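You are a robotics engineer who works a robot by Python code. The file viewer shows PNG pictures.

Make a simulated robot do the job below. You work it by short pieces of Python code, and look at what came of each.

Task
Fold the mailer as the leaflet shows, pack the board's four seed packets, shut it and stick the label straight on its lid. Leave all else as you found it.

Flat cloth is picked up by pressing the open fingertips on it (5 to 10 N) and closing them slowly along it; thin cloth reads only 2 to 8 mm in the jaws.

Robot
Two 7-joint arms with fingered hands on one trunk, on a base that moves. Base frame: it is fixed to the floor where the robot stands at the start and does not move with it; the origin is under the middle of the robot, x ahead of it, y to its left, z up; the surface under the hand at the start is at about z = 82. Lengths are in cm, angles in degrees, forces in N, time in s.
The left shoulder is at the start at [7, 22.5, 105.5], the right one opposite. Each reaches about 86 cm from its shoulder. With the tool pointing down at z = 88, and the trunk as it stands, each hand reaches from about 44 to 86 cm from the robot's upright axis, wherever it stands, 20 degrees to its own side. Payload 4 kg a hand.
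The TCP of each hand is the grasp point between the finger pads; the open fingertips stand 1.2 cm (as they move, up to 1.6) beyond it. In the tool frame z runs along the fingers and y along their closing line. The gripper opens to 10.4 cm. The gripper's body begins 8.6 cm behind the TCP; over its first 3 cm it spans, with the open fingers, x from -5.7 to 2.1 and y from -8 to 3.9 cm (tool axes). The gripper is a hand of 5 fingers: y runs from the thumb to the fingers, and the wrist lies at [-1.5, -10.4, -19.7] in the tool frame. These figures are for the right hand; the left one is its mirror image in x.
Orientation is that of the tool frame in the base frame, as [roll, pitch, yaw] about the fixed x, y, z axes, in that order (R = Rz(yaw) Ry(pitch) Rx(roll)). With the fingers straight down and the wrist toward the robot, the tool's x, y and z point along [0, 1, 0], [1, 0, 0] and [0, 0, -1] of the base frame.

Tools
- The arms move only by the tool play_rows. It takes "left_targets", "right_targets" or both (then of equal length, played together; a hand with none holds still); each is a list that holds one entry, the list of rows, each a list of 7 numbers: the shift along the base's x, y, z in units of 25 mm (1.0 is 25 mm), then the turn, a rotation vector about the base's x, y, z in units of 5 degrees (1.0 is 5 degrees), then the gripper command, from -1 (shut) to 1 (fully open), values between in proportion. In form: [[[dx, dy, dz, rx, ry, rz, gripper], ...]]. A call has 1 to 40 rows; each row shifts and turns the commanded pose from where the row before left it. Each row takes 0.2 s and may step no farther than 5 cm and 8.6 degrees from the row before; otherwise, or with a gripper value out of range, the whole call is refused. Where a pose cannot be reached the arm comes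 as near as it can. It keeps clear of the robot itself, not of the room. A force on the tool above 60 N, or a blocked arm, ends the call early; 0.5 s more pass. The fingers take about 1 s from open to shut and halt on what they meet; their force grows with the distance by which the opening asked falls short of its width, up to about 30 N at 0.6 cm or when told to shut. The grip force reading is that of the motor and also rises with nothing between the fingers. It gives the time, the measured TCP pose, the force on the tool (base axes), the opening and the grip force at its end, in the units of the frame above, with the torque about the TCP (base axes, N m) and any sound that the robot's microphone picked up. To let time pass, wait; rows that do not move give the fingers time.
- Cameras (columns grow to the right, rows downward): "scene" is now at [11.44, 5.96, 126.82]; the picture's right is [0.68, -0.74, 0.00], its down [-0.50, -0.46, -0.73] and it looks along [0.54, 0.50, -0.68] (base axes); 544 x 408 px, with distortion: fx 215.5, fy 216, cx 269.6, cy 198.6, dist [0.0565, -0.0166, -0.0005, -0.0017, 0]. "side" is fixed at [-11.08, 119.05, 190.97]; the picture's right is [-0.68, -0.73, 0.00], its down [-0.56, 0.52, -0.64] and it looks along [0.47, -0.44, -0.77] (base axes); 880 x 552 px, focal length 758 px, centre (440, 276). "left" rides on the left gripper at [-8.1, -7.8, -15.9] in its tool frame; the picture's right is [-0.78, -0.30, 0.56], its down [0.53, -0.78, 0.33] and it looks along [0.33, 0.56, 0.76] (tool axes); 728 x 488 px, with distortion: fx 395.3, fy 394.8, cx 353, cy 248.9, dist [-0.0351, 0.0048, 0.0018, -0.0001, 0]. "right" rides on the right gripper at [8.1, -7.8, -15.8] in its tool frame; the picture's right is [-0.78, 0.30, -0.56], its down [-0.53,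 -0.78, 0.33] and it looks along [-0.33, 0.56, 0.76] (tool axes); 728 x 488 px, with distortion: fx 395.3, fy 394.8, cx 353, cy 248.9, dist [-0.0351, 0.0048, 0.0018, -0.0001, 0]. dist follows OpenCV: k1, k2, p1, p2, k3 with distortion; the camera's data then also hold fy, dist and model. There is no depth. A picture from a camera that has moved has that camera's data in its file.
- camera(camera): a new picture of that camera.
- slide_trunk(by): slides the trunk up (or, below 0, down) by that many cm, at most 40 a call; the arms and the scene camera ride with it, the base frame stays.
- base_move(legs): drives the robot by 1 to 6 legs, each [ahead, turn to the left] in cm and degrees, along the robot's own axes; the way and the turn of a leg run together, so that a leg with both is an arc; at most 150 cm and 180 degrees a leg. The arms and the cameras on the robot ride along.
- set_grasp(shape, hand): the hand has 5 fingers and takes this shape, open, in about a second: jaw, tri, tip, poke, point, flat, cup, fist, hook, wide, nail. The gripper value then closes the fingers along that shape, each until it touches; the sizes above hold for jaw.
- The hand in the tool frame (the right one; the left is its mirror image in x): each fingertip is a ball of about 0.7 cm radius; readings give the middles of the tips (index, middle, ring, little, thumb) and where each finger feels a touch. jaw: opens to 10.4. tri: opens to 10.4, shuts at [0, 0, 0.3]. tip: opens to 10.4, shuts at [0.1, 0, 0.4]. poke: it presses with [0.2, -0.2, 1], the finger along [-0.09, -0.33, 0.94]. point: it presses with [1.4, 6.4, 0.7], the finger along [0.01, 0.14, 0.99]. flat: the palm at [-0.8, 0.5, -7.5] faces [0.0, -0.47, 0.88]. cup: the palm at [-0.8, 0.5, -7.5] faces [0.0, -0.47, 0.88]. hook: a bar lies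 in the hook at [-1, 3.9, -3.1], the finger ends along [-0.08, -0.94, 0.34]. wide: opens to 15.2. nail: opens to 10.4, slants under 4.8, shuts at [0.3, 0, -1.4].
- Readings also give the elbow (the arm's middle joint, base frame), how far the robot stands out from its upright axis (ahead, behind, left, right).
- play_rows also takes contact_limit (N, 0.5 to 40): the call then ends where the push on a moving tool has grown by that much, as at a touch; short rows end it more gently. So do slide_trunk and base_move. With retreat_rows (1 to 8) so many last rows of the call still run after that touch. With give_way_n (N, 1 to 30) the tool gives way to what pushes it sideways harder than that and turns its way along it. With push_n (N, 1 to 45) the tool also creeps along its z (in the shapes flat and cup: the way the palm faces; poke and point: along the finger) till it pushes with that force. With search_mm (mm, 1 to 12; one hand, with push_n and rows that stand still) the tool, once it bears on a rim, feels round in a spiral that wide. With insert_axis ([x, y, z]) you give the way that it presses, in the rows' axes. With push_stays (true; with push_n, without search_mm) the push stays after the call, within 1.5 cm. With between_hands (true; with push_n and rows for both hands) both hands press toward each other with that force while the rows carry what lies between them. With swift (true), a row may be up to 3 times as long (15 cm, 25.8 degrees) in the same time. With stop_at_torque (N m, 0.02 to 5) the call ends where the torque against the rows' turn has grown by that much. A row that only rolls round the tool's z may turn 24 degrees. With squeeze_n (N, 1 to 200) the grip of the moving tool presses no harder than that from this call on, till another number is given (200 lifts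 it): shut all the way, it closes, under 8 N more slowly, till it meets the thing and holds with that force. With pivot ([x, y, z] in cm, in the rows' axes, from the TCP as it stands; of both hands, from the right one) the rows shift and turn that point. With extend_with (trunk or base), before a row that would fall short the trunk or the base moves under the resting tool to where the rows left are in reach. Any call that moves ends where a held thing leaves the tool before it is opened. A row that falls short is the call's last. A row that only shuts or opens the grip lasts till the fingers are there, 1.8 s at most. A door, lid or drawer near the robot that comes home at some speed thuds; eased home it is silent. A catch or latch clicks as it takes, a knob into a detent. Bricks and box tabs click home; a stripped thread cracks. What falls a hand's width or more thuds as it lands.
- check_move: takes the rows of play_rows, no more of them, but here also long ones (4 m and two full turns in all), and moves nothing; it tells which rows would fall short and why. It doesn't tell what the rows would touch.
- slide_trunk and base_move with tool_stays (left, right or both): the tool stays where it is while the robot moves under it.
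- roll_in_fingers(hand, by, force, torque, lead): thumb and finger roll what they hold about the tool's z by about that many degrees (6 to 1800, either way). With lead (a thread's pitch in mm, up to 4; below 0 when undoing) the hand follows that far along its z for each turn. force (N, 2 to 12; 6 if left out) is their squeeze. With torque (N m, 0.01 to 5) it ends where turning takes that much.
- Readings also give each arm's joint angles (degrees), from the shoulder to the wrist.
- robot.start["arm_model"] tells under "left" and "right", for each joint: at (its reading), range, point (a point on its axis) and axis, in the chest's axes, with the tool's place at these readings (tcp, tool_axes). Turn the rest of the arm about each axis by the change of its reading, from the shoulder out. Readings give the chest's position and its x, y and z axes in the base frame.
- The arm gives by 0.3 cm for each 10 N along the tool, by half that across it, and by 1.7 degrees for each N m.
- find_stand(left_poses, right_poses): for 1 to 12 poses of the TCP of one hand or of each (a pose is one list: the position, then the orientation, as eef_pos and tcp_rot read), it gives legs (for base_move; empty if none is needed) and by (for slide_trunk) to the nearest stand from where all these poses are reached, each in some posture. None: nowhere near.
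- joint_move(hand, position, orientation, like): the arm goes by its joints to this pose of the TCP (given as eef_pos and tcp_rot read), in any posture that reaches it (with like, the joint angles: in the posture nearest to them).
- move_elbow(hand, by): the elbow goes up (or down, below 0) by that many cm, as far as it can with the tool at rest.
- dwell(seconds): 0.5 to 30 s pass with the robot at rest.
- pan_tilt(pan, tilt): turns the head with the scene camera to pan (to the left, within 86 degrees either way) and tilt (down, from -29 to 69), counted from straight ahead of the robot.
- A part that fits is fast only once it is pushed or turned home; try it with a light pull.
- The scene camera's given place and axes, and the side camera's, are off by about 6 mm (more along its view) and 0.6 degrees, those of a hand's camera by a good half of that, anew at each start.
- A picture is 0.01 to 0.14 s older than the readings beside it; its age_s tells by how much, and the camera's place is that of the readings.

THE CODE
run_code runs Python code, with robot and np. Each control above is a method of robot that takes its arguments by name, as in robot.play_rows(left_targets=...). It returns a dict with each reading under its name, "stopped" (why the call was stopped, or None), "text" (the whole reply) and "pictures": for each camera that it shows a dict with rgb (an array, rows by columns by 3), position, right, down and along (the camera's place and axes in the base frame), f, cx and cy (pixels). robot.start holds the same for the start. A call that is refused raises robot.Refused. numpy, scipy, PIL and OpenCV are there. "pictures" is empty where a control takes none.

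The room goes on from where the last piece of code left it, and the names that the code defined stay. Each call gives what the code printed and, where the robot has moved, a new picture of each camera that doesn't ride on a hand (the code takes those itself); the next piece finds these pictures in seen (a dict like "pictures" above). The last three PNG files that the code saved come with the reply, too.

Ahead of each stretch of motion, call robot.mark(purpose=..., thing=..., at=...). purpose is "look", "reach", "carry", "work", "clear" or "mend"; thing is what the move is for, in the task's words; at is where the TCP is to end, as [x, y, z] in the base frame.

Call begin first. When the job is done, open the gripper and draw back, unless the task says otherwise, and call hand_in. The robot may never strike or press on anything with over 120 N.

Request:
begin()

```text
The code runs in /workdir/runs/start0.
t: 0.0
left_eef_pos: [31.39, 48.82, 94.16]
left_tcp_rot: [180.0, 0.0, 90.1]
left_ft_force: [0.2, 0.4, -0.6]
left_torque: [-0.02, -0.01, 0.01]
left_finger_gap: 10.38
left_grip_force: 0.1
left_shape: jaw
left_fingertips: [[-0.61, 5.74, 0.29], [1.11, 5.88, 0.31], [2.92, 6.03, 0.0], [4.27, 5.69, -1.91], [-0.02, -5.9, 0.2]]
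left_joint angles: [-26.6, 57.4, 72.0, 127.0, 81.6, -102.0, 5.7]
left_elbow: [0.28, 51.39, 90.94]
right_eef_pos: [43.53, 6.83, 101.75]
right_tcp_rot: [-180.0, 0.0, 90.0]
right_ft_force: [-0.4, 0.4, 0.4]
right_torque: [0.01, -0.01, -0.02]
right_finger_gap: 10.38
right_grip_force: 0.0
right_shape: jaw
right_fingertips: [[0.62, 5.73, 0.34], [-1.08, 5.93, 0.36], [-2.86, 5.91, -0.01], [-4.32, 5.66, -1.96], [-0.02, -5.91, 0.17]]
right_joint angles: [117.5, 9.0, -86.4, 107.1, -98.4, 94.8, -82.6]
right_elbow: [35.96, -25.55, 120.73]
trunk travel left (down, up): [-55.0, 39.0]
robot x, y, heading: [0.19, -0.13, -0.2]
stands out: [51.2, 27.0, 58.0, 31.3]
chest position: [0.03, -0.0, 105.42]
chest axes: [[1.0, 0.0, -0.0001], [0.0, 1.0, -0.0003], [0.0001, 0.0003, 1.0]]
head pan, tilt: [42.6, 42.7]
at 0 s; pictures: scene, side
```

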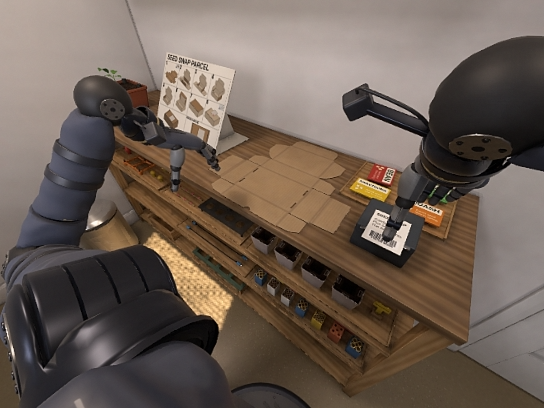

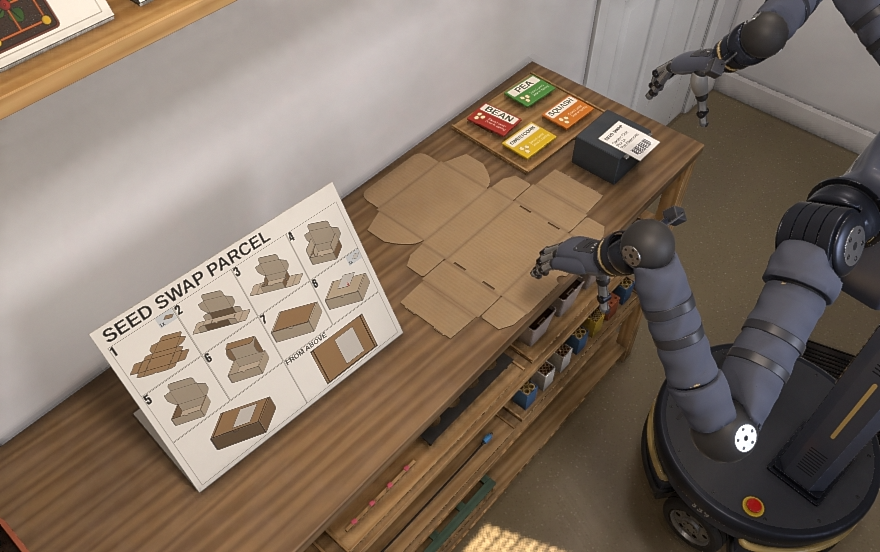

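```python
import numpy as np, cv2, os
from PIL import Image
print(os.getcwd())
print(robot.start.keys())
for k,v in robot.start['pictures'].items():
    print(k, {a:(b if a!='rgb' else b.shape) for a,b in v.items()})
P={}
for c in ['scene','side','left','right']:
    r=robot.camera(camera=c)
    P[c]=r['pictures'][c]
    Image.fromarray(P[c]['rgb']).save(f'{c}0.png')
    print(c, {a:(b if a!='rgb' else b.shape) for a,b in P[c].items()})
def crop(p,x0,y0,x1,y1,s,name):
    im=Image.fromarray(p['rgb'][y0:y1,x0:x1]).resize((int((x1-x0)*s),int((y1-y0)*s)),Image.BICUBIC); im.save(name)
crop(P['side'],80,170,420,500,4,'leaf.png')
print(robot.start['arm_model'])
```

```text
/workdir/runs/start0
dict_keys(['stopped', 'text', 't', 'left_eef_pos', 'left_tcp_rot', 'left_ft_force', 'left_torque', 'left_finger_gap', 'left_grip_force', 'left_shape', 'left_fingertips', 'left_joint angles', 'left_elbow', 'right_eef_pos', 'right_tcp_rot', 'right_ft_force', 'right_torque', 'right_finger_gap', 'right_grip_force', 'right_shape', 'right_fingertips', 'right_joint angles', 'right_elbow', 'trunk travel left (down, up)', 'robot x, y, heading', 'stands out', 'chest position', 'chest axes', 'head pan, tilt', 'pictures', 'arm_model'])
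scene {'position': array([ 11.44,   5.96, 126.82]), 'right': array([ 6.767e-01, -7.363e-01,  2.000e-04]), 'down': array([-0.4996, -0.4593, -0.7344]), 'along': array([ 0.5408,  0.4969, -0.6787]), 'f': 215.5, 'cx': 269.6, 'cy': 198.6, 'fy': 216.0, 'dist': array([ 0.0565, -0.0166, -0.0005, -0.0017,  0.    ]), 'model': 'radial', 'age_s': 0.098, 'rgb': (408, 544, 3)}
right {'position': array([ 35.82,  14.98, 117.44]), 'right': array([ 0.2956, -0.7766,  0.5563]), 'down': array([-0.7774, -0.5341, -0.3325]), 'along': array([ 0.5553, -0.3342, -0.7615]), 'f': 395.3, 'cx': 353.0, 'cy': 248.9, 'fy': 394.8, 'dist': array([-0.0351,  0.0048,  0.0018, -0.0001,  0.    ]), 'model': 'radial', 'age_s': 0.104, 'rgb': (488, 728, 3)}
left {'position': array([ 23.54,  40.61, 110.16]), 'right': array([-0.2958, -0.7763, -0.5567]), 'down': array([-0.7768,  0.5346, -0.3328]), 'along': array([ 0.5559,  0.334 , -0.7612]), 'f': 395.3, 'cx': 353.0, 'cy': 248.9, 'fy': 394.8, 'dist': array([-0.0351,  0.0048,  0.0018, -0.0001,  0.    ]), 'model': 'radial', 'age_s': 0.071, 'rgb': (488, 728, 3)}
side {'position': array([-11.08, 119.05, 190.97]), 'right': array([-0.6821, -0.7313,  0.    ]), 'down': array([-0.561 ,  0.5233, -0.6415]), 'along': array([ 0.4691, -0.4375, -0.7672]), 'f': 758.3, 'cx': 440.0, 'cy': 276.0, 'age_s': 0.082, 'rgb': (552, 880, 3)}
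scene {'position': array([ 11.44,   5.96, 126.82]), 'right': array([ 6.767e-01, -7.363e-01,  2.000e-04]), 'down': array([-0.4996, -0.4593, -0.7344]), 'along': array([ 0.5408,  0.4969, -0.6787]), 'f': 215.5, 'cx': 269.6, 'cy': 198.6, 'fy': 216.0, 'dist': array([ 0.0565, -0.0166, -0.0005, -0.0017,  0.    ]), 'model': 'radial', 'age_s': 0.098, 'rgb': (408, 544, 3)}
side {'position': array([-11.08, 119.05, 190.97]), 'right': array([-0.6821, -0.7313,  0.    ]), 'down': array([-0.561 ,  0.5233, -0.6415]), 'along': array([ 0.4691, -0.4375, -0.7672]), 'f': 758.3, 'cx': 440.0, 'cy': 276.0, 'age_s': 0.082, 'rgb': (552, 880, 3)}
left {'position': array([ 23.54,  40.61, 110.16]), 'right': array([-0.2958, -0.7763, -0.5567]), 'down': array([-0.7768,  0.5346, -0.3328]), 'along': array([ 0.5559,  0.334 , -0.7612]), 'f': 395.3, 'cx': 353.0, 'cy': 248.9, 'fy': 394.8, 'dist': array([-0.0351,  0.0048,  0.0018, -0.0001,  0.    ]), 'model': 'radial', 'age_s': 0.071, 'rgb': (488, 728, 3)}
right {'position': array([ 35.82,  14.98, 117.44]), 'right': array([ 0.2956, -0.7766,  0.5563]), 'down': array([-0.7774, -0.5341, -0.3325]), 'along': array([ 0.5553, -0.3342, -0.7615]), 'f': 395.3, 'cx': 353.0, 'cy': 248.9, 'fy': 394.8, 'dist': array([-0.0351,  0.0048,  0.0018, -0.0001,  0.    ]), 'model': 'radial', 'age_s': 0.104, 'rgb': (488, 728, 3)}
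{'left': {'at': [-26.56, 57.36, 72.01, 126.96, 81.56, -102.02, 5.66], 'range': [[-66.0, 170.0], [-23.0, 147.0], [-147.0, 147.0], [2.0, 144.0], [-164.0, 164.0], [-115.0, 115.0], [-172.0, 172.0]], 'point': [[6.99, 15.47, 0.01], [6.99, 22.47, 0.01], [4.6, 30.8, -4.76], [0.3, 51.29, -14.74], [7.14, 52.29, -7.35], [20.89, 50.25, 8.5], [24.2, 50.25, 4.11]], 'axis': [[0.0, -1.0, -0.0003], [0.8945, 0.0001, -0.447], [0.2411, -0.8423, 0.4821], [0.7345, -0.1664, -0.6579], [-0.6519, 0.0967, -0.7521], [-0.079, -0.9951, -0.0595], [-0.602, 0.0, 0.7985]], 'slides': [False, False, False, False, False, False, False], 'tcp': [31.33, 48.75, -11.22], 'tool_axes': [[0.0002, 1.0, 0.0001], [1.0, -0.0002, 0.0002], [0.0002, 0.0001, -1.0]]}, 'right': {'at': [117.46, 8.98, -86.35, 107.06, -98.4, 94.78, -82.57], 'range': [[-66.0, 170.0], [-23.0, 147.0], [-147.0, 147.0], [2.0, 144.0], [-164.0, 164.0], [-115.0, 115.0], [-172.0, 172.0]], 'point': [[6.99, -15.53, 0.0], [6.99, -22.53, 0.0], [15.66, -24.08, 4.51], [36.13, -25.72, 15.29], [36.35, -15.63, 16.13], [33.12, 5.2, 15.9], [36.43, 5.2, 11.51]], 'axis': [[0.0, -1.0, -0.0003], [0.4613, 0.0003, -0.8873], [0.8764, -0.1562, 0.4556], [-0.4691, -0.0631, 0.8809], [-0.1531, 0.9882, -0.0107], [-0.7919, -0.1291, -0.5969], [0.6019, 0.0003, -0.7986]], 'slides': [False, False, False, False, False, False, False], 'tcp': [43.57, 6.7, -3.82], 'tool_axes': [[0.0, 1.0, 0.0004], [1.0, 0.0, 0.0001], [0.0001, 0.0004, -1.0]]}}
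at 0 s; pictures: left0.png, right0.png, leaf.png
```

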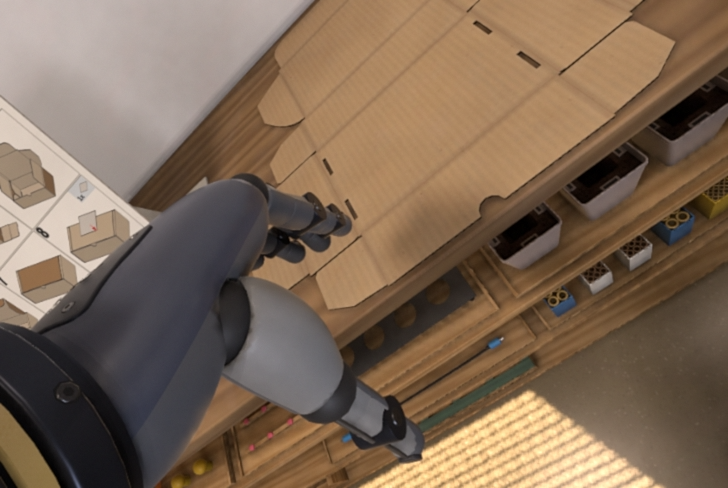

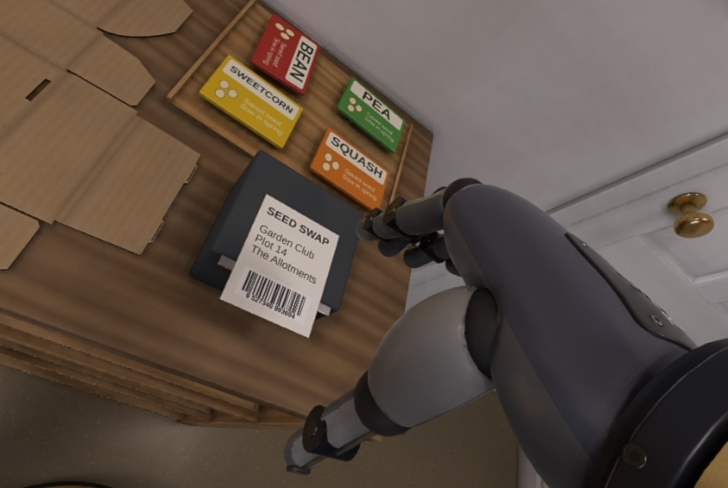

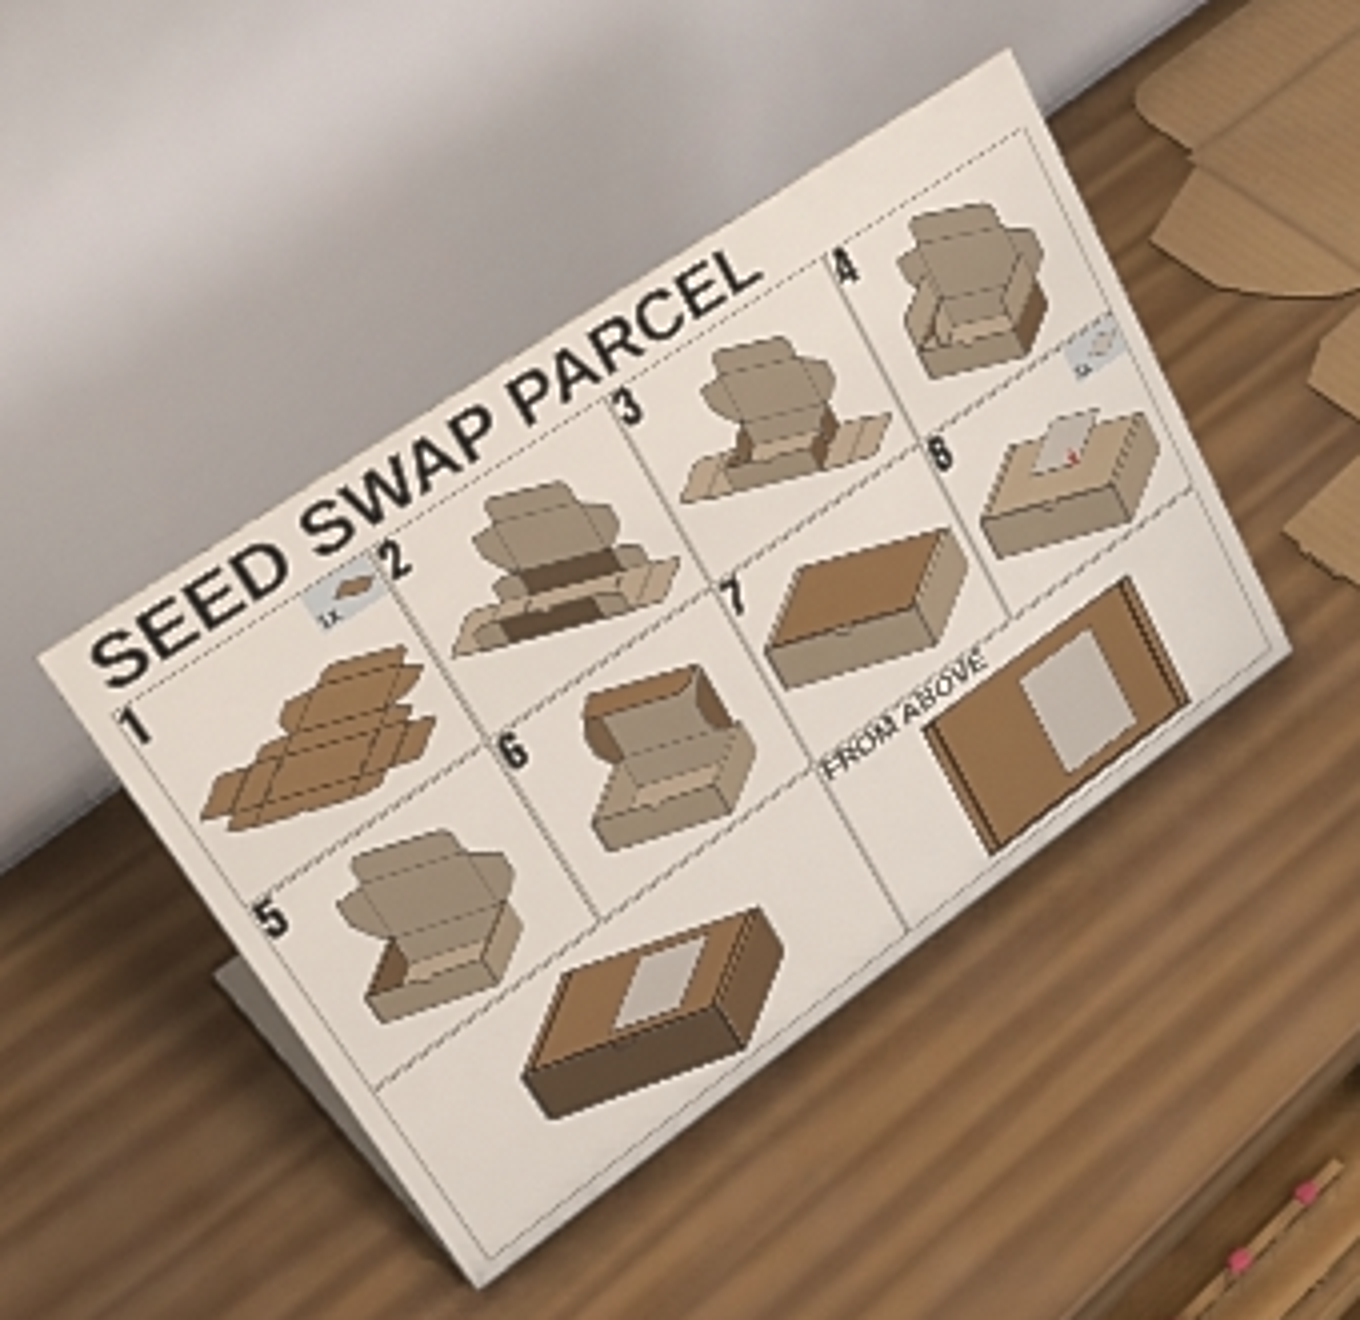

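```python
def dist_of(p):
    return np.array(p.get('dist',np.zeros(5)),float)
def Kof(p):
    return np.array([[p['f'],0,p['cx']],[0,p.get('fy',p['f']),p['cy']],[0,0,1.]])
def Rof(p):
    return np.array([p['right'],p['down'],p['along']],float)
def proj(p,X):
    X=np.asarray(X,float); sh=X.shape[:-1]; X=X.reshape(-1,3)
    c=(X-np.array(p['position']))@Rof(p).T
    x=c[:,0]/c[:,2]; y=c[:,1]/c[:,2]
    k1,k2,p1,p2,k3=dist_of(p)
    r2=x*x+y*y; rad=1+k1*r2+k2*r2*r2+k3*r2**3
    xd=x*rad+2*p1*x*y+p2*(r2+2*x*x); yd=y*rad+p1*(r2+2*y*y)+2*p2*x*y
    K=Kof(p)
    uv=np.stack([K[0,0]*xd+K[0,2],K[1,1]*yd+K[1,2]],-1)
    uv[(c[:,2]<=0)|(r2>3.5)]=-1e4
    return uv.reshape(*sh,2)
def ray(p,uv):
    n=cv2.undistortPoints(np.array([[uv]],float),Kof(p),dist_of(p))[0,0]
    d=Rof(p).T@np.array([n[0],n[1],1.]); return d/np.linalg.norm(d)
def onz(p,uv,z):
    d=ray(p,uv); o=np.array(p['position'],float); return o+d*(z-o[2])/d[2]
def tri(obs):
    A=np.zeros((3,3)); b=np.zeros(3)
    for p,uv in obs:
        d=ray(p,uv); M=np.eye(3)-np.outer(d,d); A+=M; b+=M@np.array(p['position'],float)
    X=np.linalg.solve(A,b)
    return X,[np.round(proj(p,X)-np.array(uv),1) for p,uv in obs]
def ortho(p,z,x0,x1,y0,y1,s=15,name=None,grid=5):
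    # picture: up = +x, left = +y
    H=int((x1-x0)*s); W=int((y1-y0)*s)
    xs=x1-(np.arange(H)+.5)/s; ys=y1-(np.arange(W)+.5)/s
    X=np.stack([np.repeat(xs[:,None],W,1),np.repeat(ys[None],H,0),np.full((H,W),z)],-1)
    uv=proj(p,X).astype(np.float32)
    im=cv2.remap(p['rgb'],uv[...,0],uv[...,1],cv2.INTER_CUBIC)
    im=np.ascontiguousarray(im)
    if grid:
        ov=im.copy()
        for x in range(int(np.ceil(x0/grid)*grid),int(x1)+1,grid):
            r=int((x1-x)*s); cv2.line(ov,(0,r),(W,r),(0,255,255),1)
        for y in range(int(np.ceil(y0/grid)*grid),int(y1)+1,grid):
            c=int((y1-y)*s); cv2.line(ov,(c,0),(c,H),(0,255,255),1)
        im=cv2.addWeighted(ov,.25,im,.75,0)
        for x in range(int(np.ceil(x0/grid)*grid),int(x1)+1,grid):
            r=int((x1-x)*s); cv2.putText(im,str(x),(2,r-2),0,.45,(255,255,0),1)
        for y in range(int(np.ceil(y0/grid)*grid),int(y1)+1,grid):
            c=int((y1-y)*s); cv2.putText(im,str(y),(c+2,12),0,.45,(255,255,0),1)
    if name: Image.fromarray(im).save(name)
    return im
src=np.float32([[80+38/4,170+657/4],[80+1008/4,170+47/4],[80+1291/4,170+652/4],[80+481/4,170+1289/4]])
Hm=cv2.getPerspectiveTransform(src,np.float32([[0,0],[1500,0],[1500,1200],[0,1200]]))
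Image.fromarray(cv2.warpPerspective(P['side']['rgb'],Hm,(1500,1200),flags=cv2.INTER_CUBIC)).save('leaf.png')
ortho(P['side'],82,25,85,-15,75,15,'o_side.png')
ortho(P['left'],82,25,85,-15,75,15,'o_left.png');
```

```text
at 0 s; pictures: leaf.png, o_side.png, o_left.png
```

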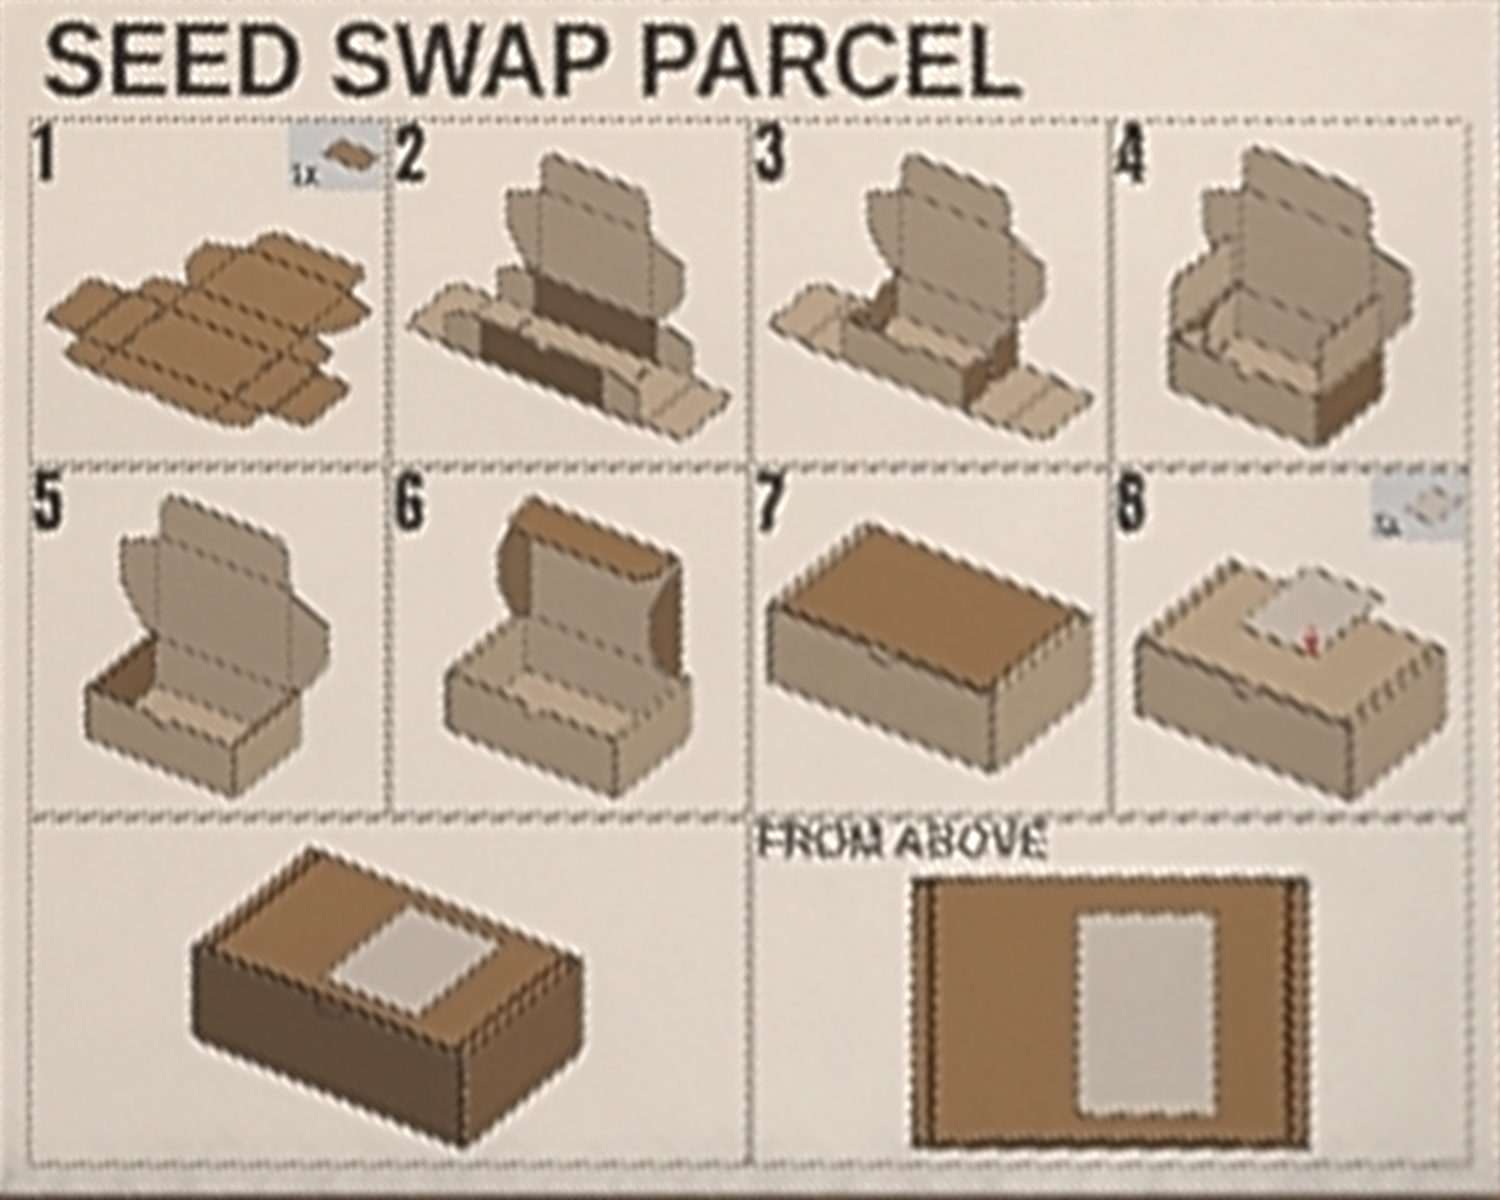

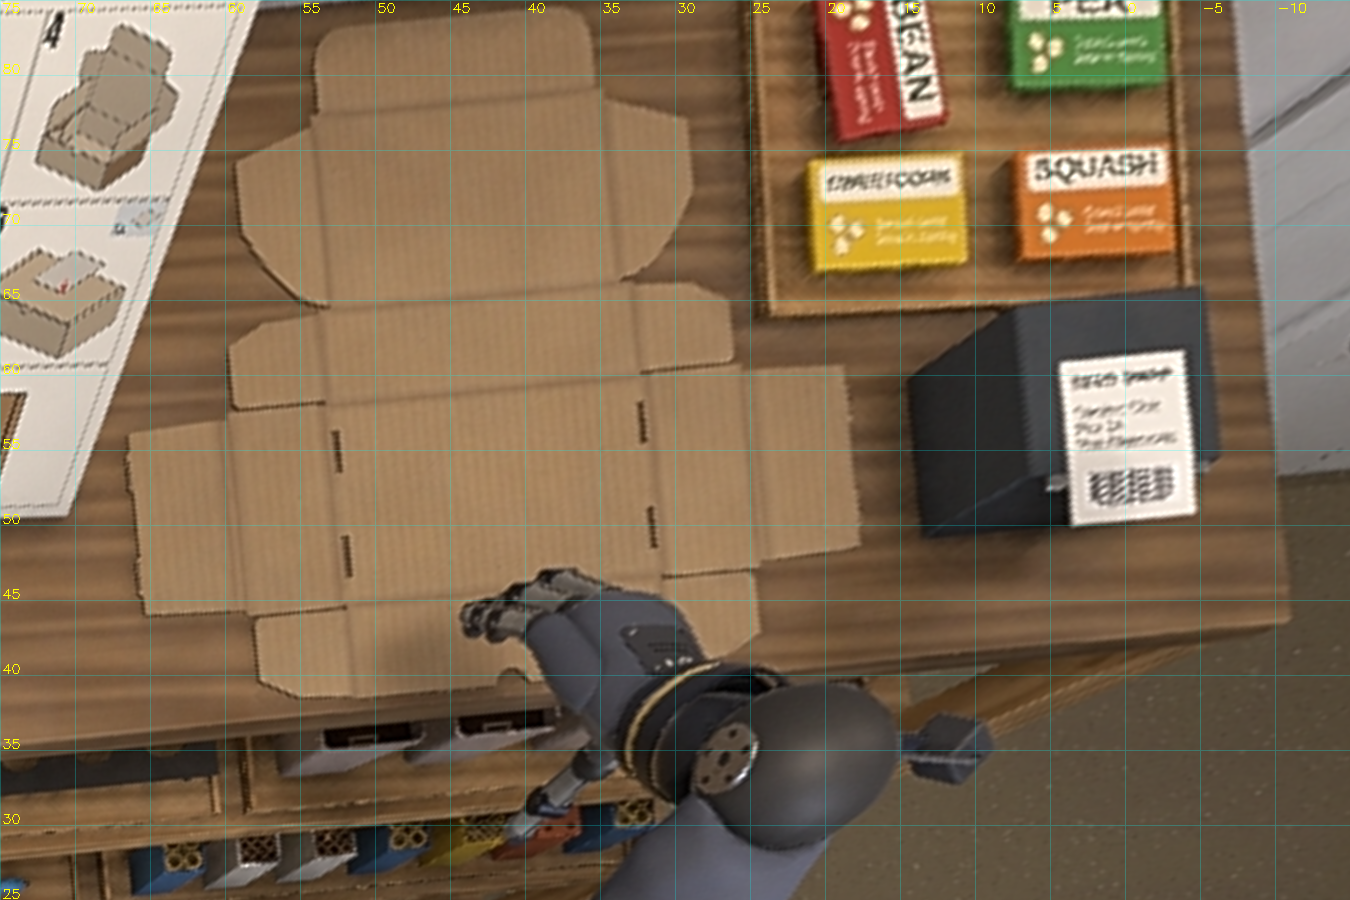

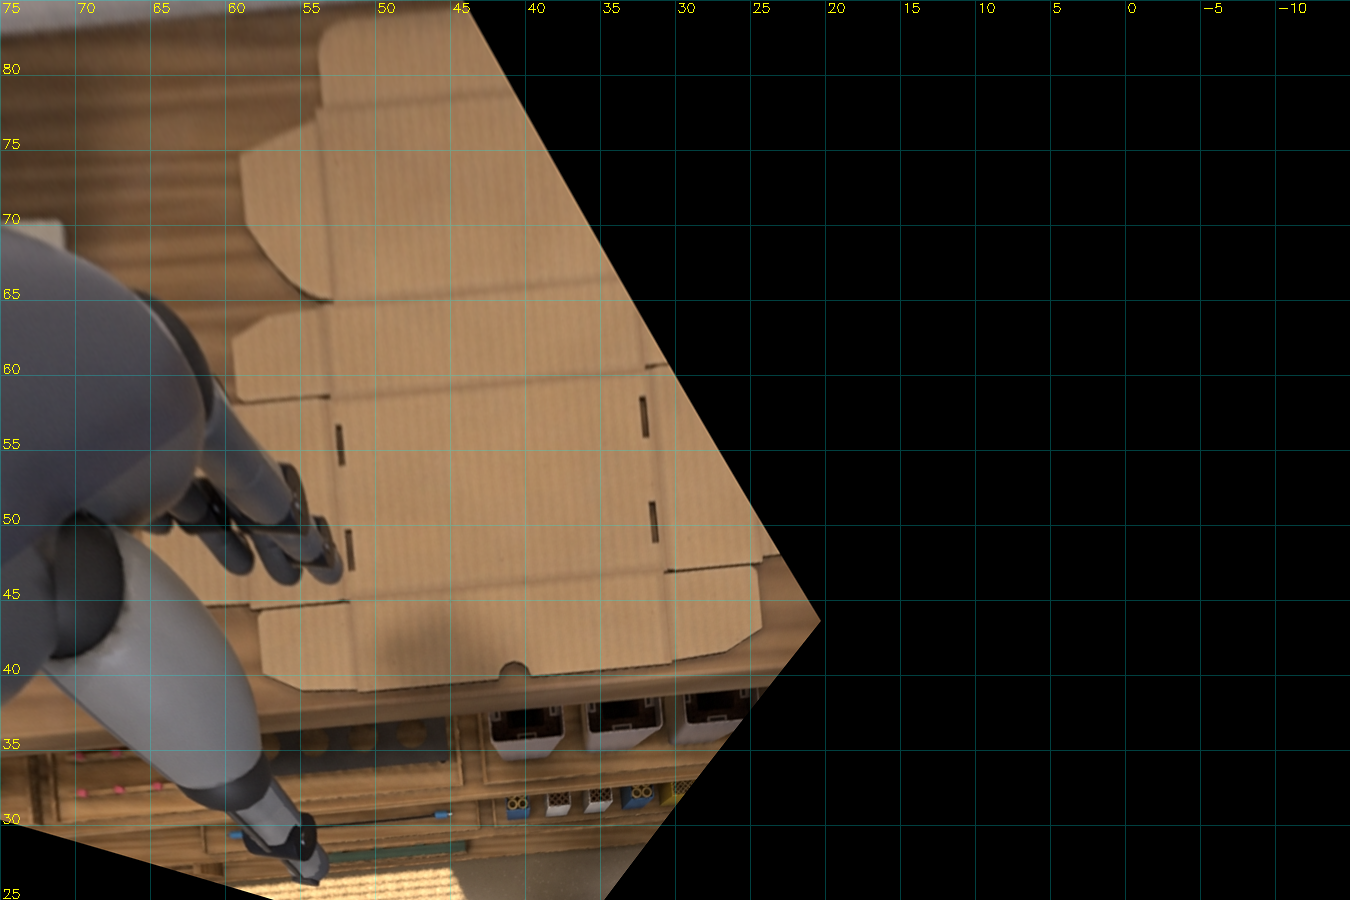

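```python
def avg(c,n=6):
    ps=[robot.camera(camera=c)['pictures'][c] for i in range(n)]
    p=dict(ps[-1]); a=np.mean([q['rgb'].astype(float) for q in ps],0)
    p['rgb']=np.clip(a+.5,0,255).astype(np.uint8); p['sd']=np.std([q['rgb'].astype(float) for q in ps],0).mean()
    return p
for c in P:
    P[c]=avg(c); print(c,P[c]['sd'])
P0=dict(P)
crop(P['side'],350,140,620,345,5.5,'a.png')
crop(P['left'],240,0,700,320,3.2,'b.png')
crop(P['right'],0,0,440,350,3.2,'c.png')
```

```text
scene 0.662871975335326
side 0.6910154470131906
left 5.571957718553191
right 4.884376182987625
at 0 s; pictures: a.png, b.png, c.png
```

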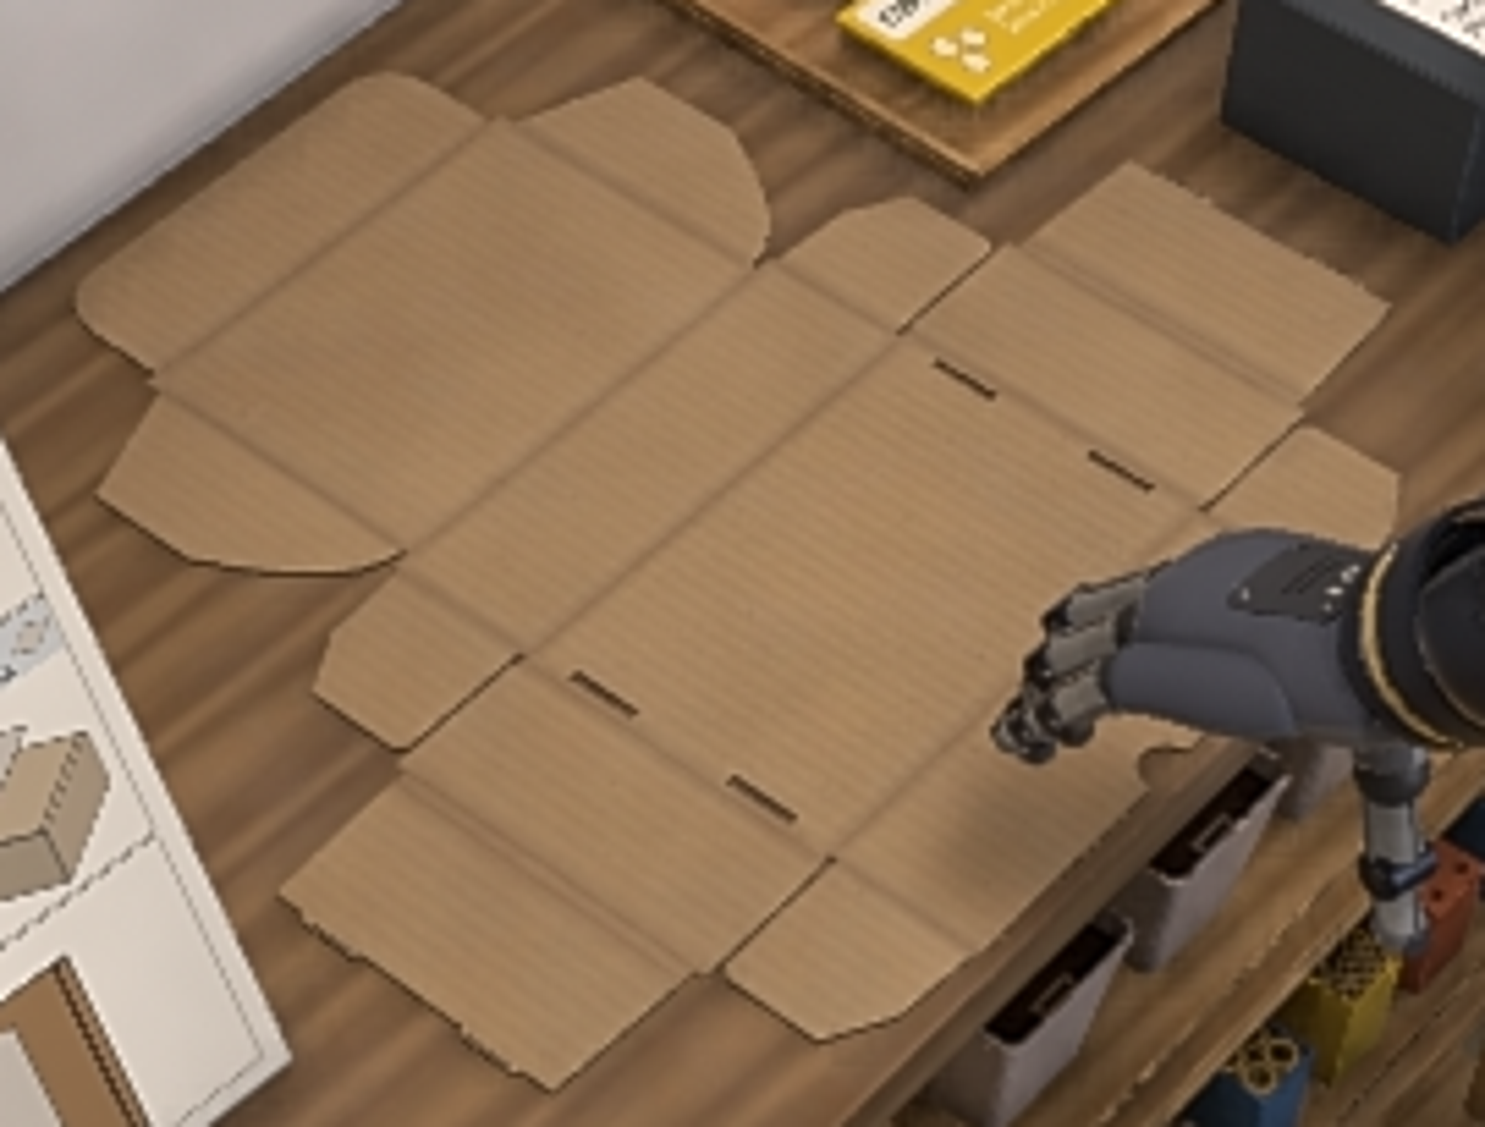

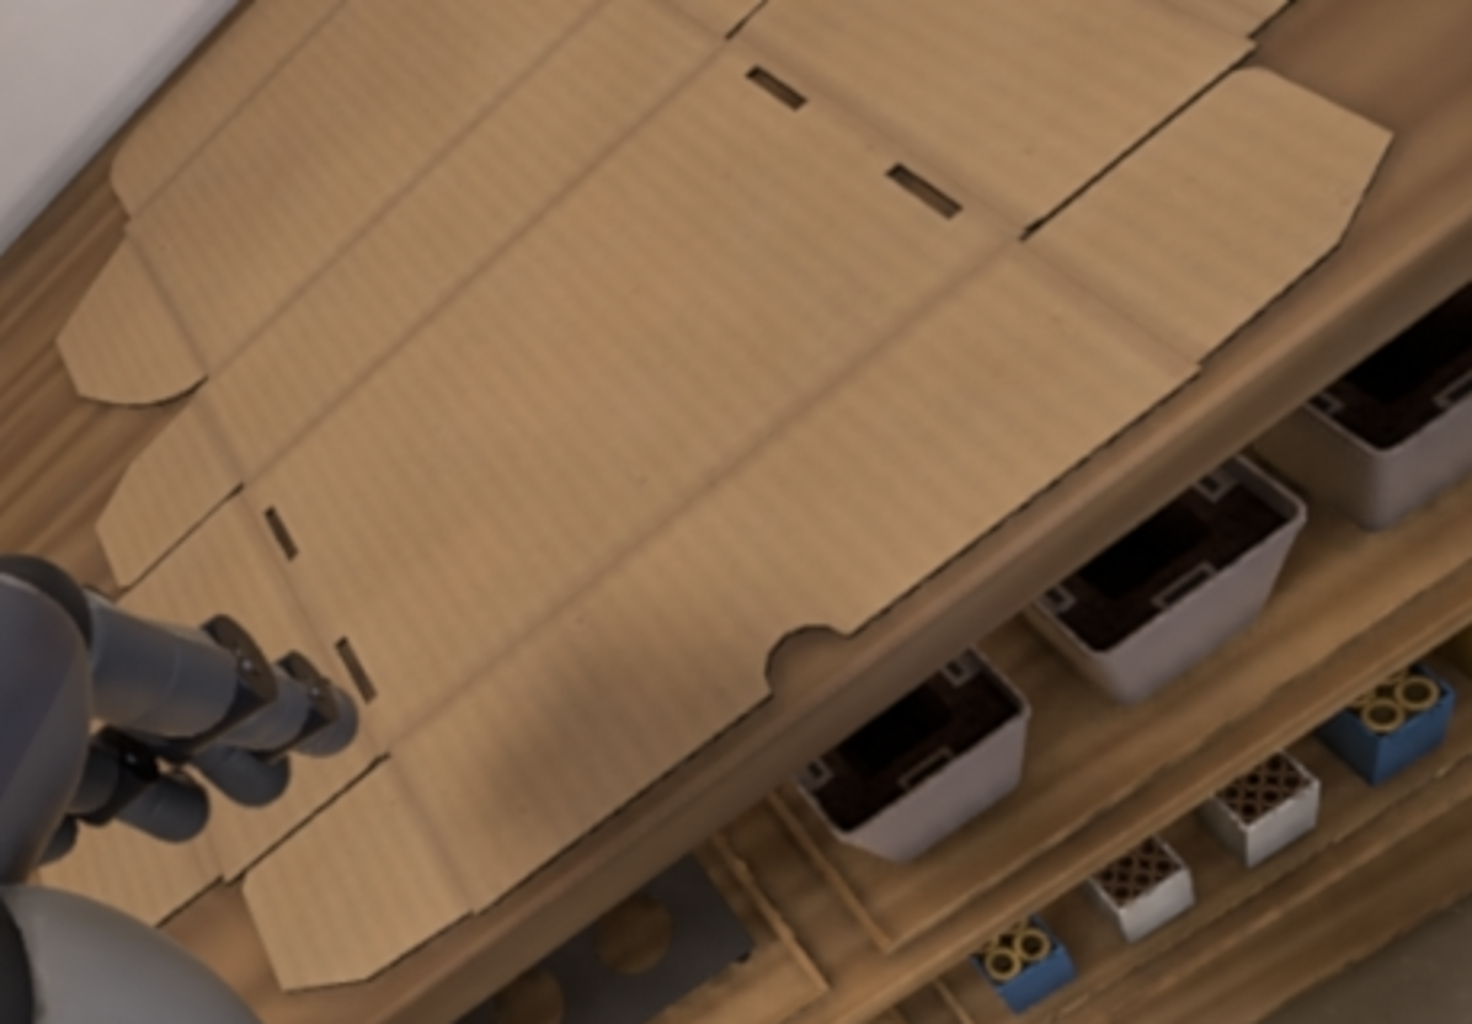

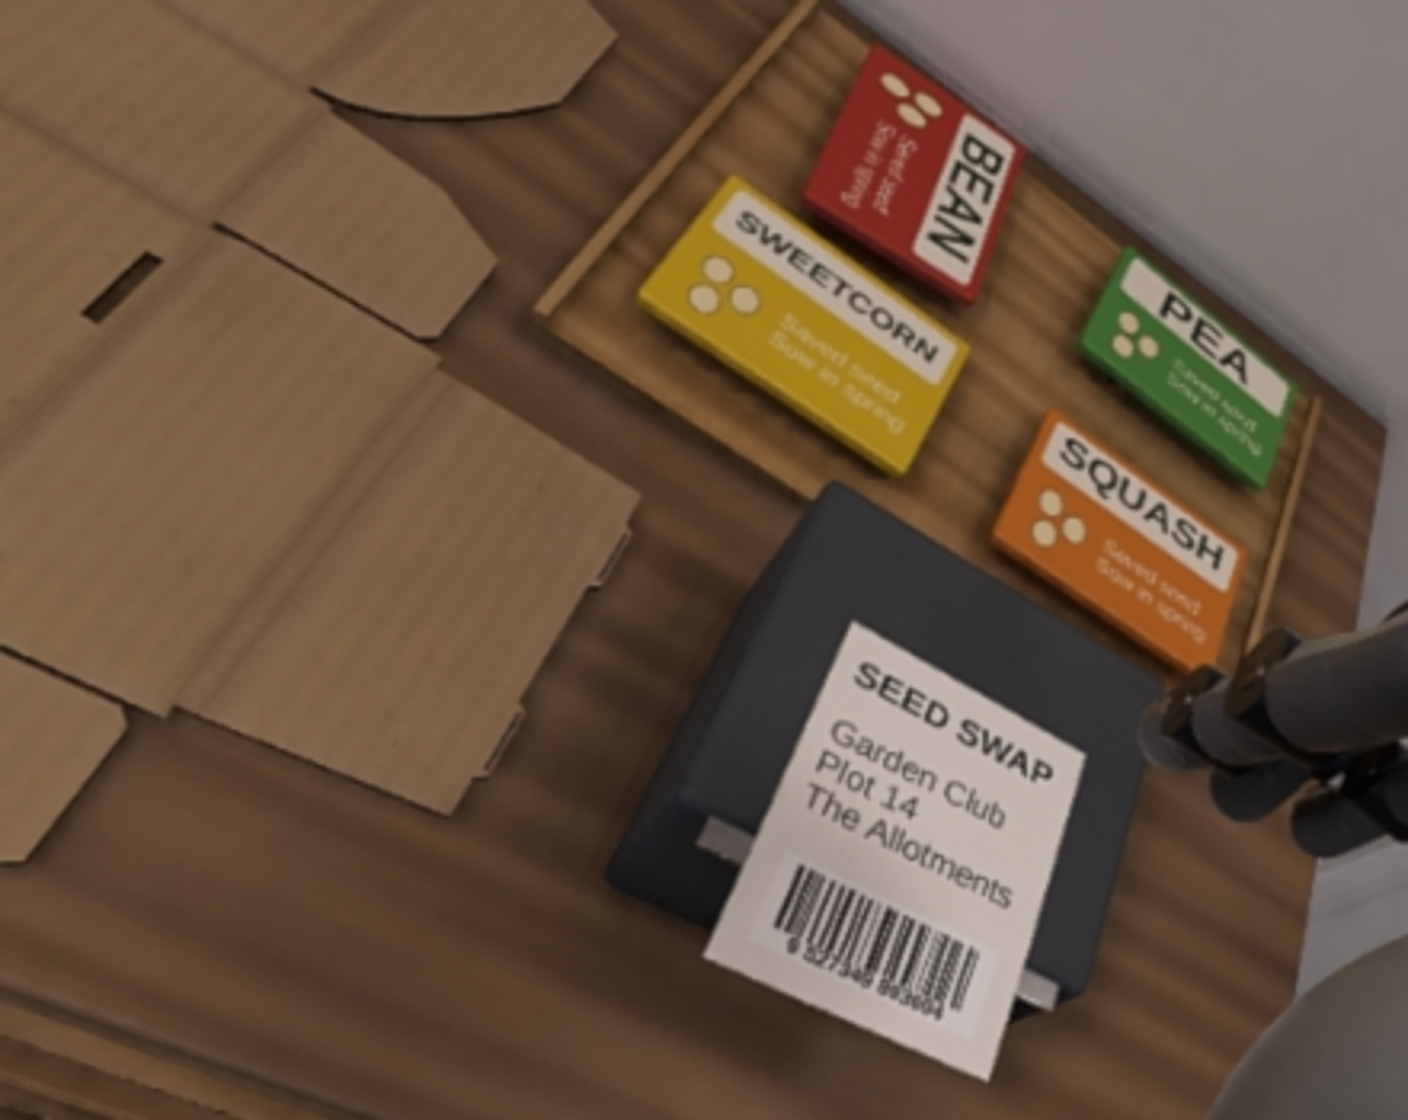

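```python
def S(x,y): return (350+(x+.5)/5.5-.5,140+(y+.5)/5.5-.5)
def Lc(x,y): return (240+(x+.5)/3.2-.5,(y+.5)/3.2-.5)
def Rc(x,y): return ((x+.5)/3.2-.5,(y+.5)/3.2-.5)
feat={
'slotRB':[('side',S(965,379)),('left',Lc(776,87)),('right',Rc(121,287))],
'slotRF':[('side',S(1121,470)),('left',Lc(923,190))],
'slotLB':[('side',S(604,694)),('left',Lc(281,533))],
'slotLF':[('side',S(762,799)),('left',Lc(355,668))],
'cRB':[('side',S(899,332)),('left',Lc(728,39)),('right',Rc(216,225))],
'cRF':[('side',S(1200,510)),('left',Lc(1022,238))],
'cLB':[('side',S(522,656)),('left',Lc(241,486))],
'cLF':[('side',S(833,857)),('left',Lc(386,756))],
'innerRF':[('side',S(1390,304)),('right',Rc(450,815))],
'innerRB':[('side',S(1130,161)),('right',Rc(641,494))],
'dustR':[('side',S(640,76)),('right',Rc(617,40))],
'dustL':[('side',S(96,495)),('left',Lc(56,345))],
'earRF':[('side',S(1398,475)),('left',Lc(1393,133))],
'earLF':[('side',S(820,1041)),('left',Lc(283,989))],
'earRB':[('side',S(908,196)),('right',Rc(496,260))],
'earLB':[('side',S(312,690)),('left',Lc(96,527))],
}
for k,o in feat.items():
    X,e=tri([(P[c],uv) for c,uv in o])
    print(k,X.round(2),e,[onz(P[c],uv,82.2)[:2].round(2) for c,uv in o])
crop(P['scene'],190,120,470,280,5,'a.png')
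ortho(P['right'],82.2,38,92,-15,50,20,'b.png');
```

```text
slotRB [56.74 32.2  82.19] [array([ 0.3, -0.3]), array([0.1, 1.8]), array([ 0.6, -1.1])] [array([56.71, 32.34]), array([56.94, 32.09]), array([56.62, 32.16])]
slotRF [49.79 31.57 82.28] [array([-0. , -0.5]), array([0.1, 1.4])] [array([49.72, 31.62]), array([49.99, 31.47])]
slotLB [55.1  52.34 81.94] [array([-0.2, -0.8]), array([0.5, 1.5])] [array([54.77, 52.62]), array([55.04, 52.22])]
slotLF [48.14 51.68 81.94] [array([-0.4, -1. ]), array([0.7, 1.9])] [array([47.78, 51.96]), array([48.17, 51.58])]
cRB [60.19 32.07 82.03] [array([ 0.3, -0.3]), array([0. , 1.5]), array([ 0.5, -0.8])] [array([60.05, 32.32]), array([60.15, 32.03]), array([59.98, 31.97])]
cRF [46.72 30.75 81.98] [array([-0.1, -0.6]), array([0.2, 1.6])] [array([46.49, 31.04]), array([46.68, 30.75])]
cLB [58.38 53.14 81.88] [array([-0.2, -1. ]), array([0.5, 1.8])] [array([57.95, 53.49]), array([58.29, 52.98])]
cLF [44.69 51.8  81.99] [array([-0.4, -0.7]), array([0.6, 1.5])] [array([44.42, 52.01]), array([44.72, 51.72])]
innerRF [48.62 17.67 82.01] [array([0.2, 0.2]), array([ 0.3, -0.6])] [array([48.57, 17.84]), array([48.5 , 17.64])]
innerRB [60.55 18.86 82.07] [array([-0.1, -0.1]), array([-0.1,  0.1])] [array([60.44, 18.99]), array([60.49, 18.84])]
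dustR [76.98 29.19 81.9 ] [array([0.1, 0.5]), array([ 0.6, -0.7])] [array([76.86, 29.36]), array([76.47, 29.06])]
dustL [74.32 59.14 81.86] [array([-0. , -0.4]), array([0.2, 0.7])] [array([73.95, 59.41]), array([73.87, 58.91])]
earRF [42.85 24.44 82.26] [array([-0.1, -0.6]), array([-0.,  2.])] [array([42.76, 24.52]), array([43.03, 24.3 ])]
earLF [39.89 57.47 81.87] [array([-0.8, -1.2]), array([1.2, 2.5])] [array([39.45, 57.75]), array([39.99, 57.31])]
earRB [65.03 26.52 81.98] [array([0. , 0.2]), array([ 0.2, -0.3])] [array([64.92, 26.69]), array([64.82, 26.45])]
earLB [62.14 59.55 81.89] [array([-0.2, -0.8]), array([0.4, 1.3])] [array([61.75, 59.84]), array([61.96, 59.35])]
at 0 s; pictures: a.png, b.png
```

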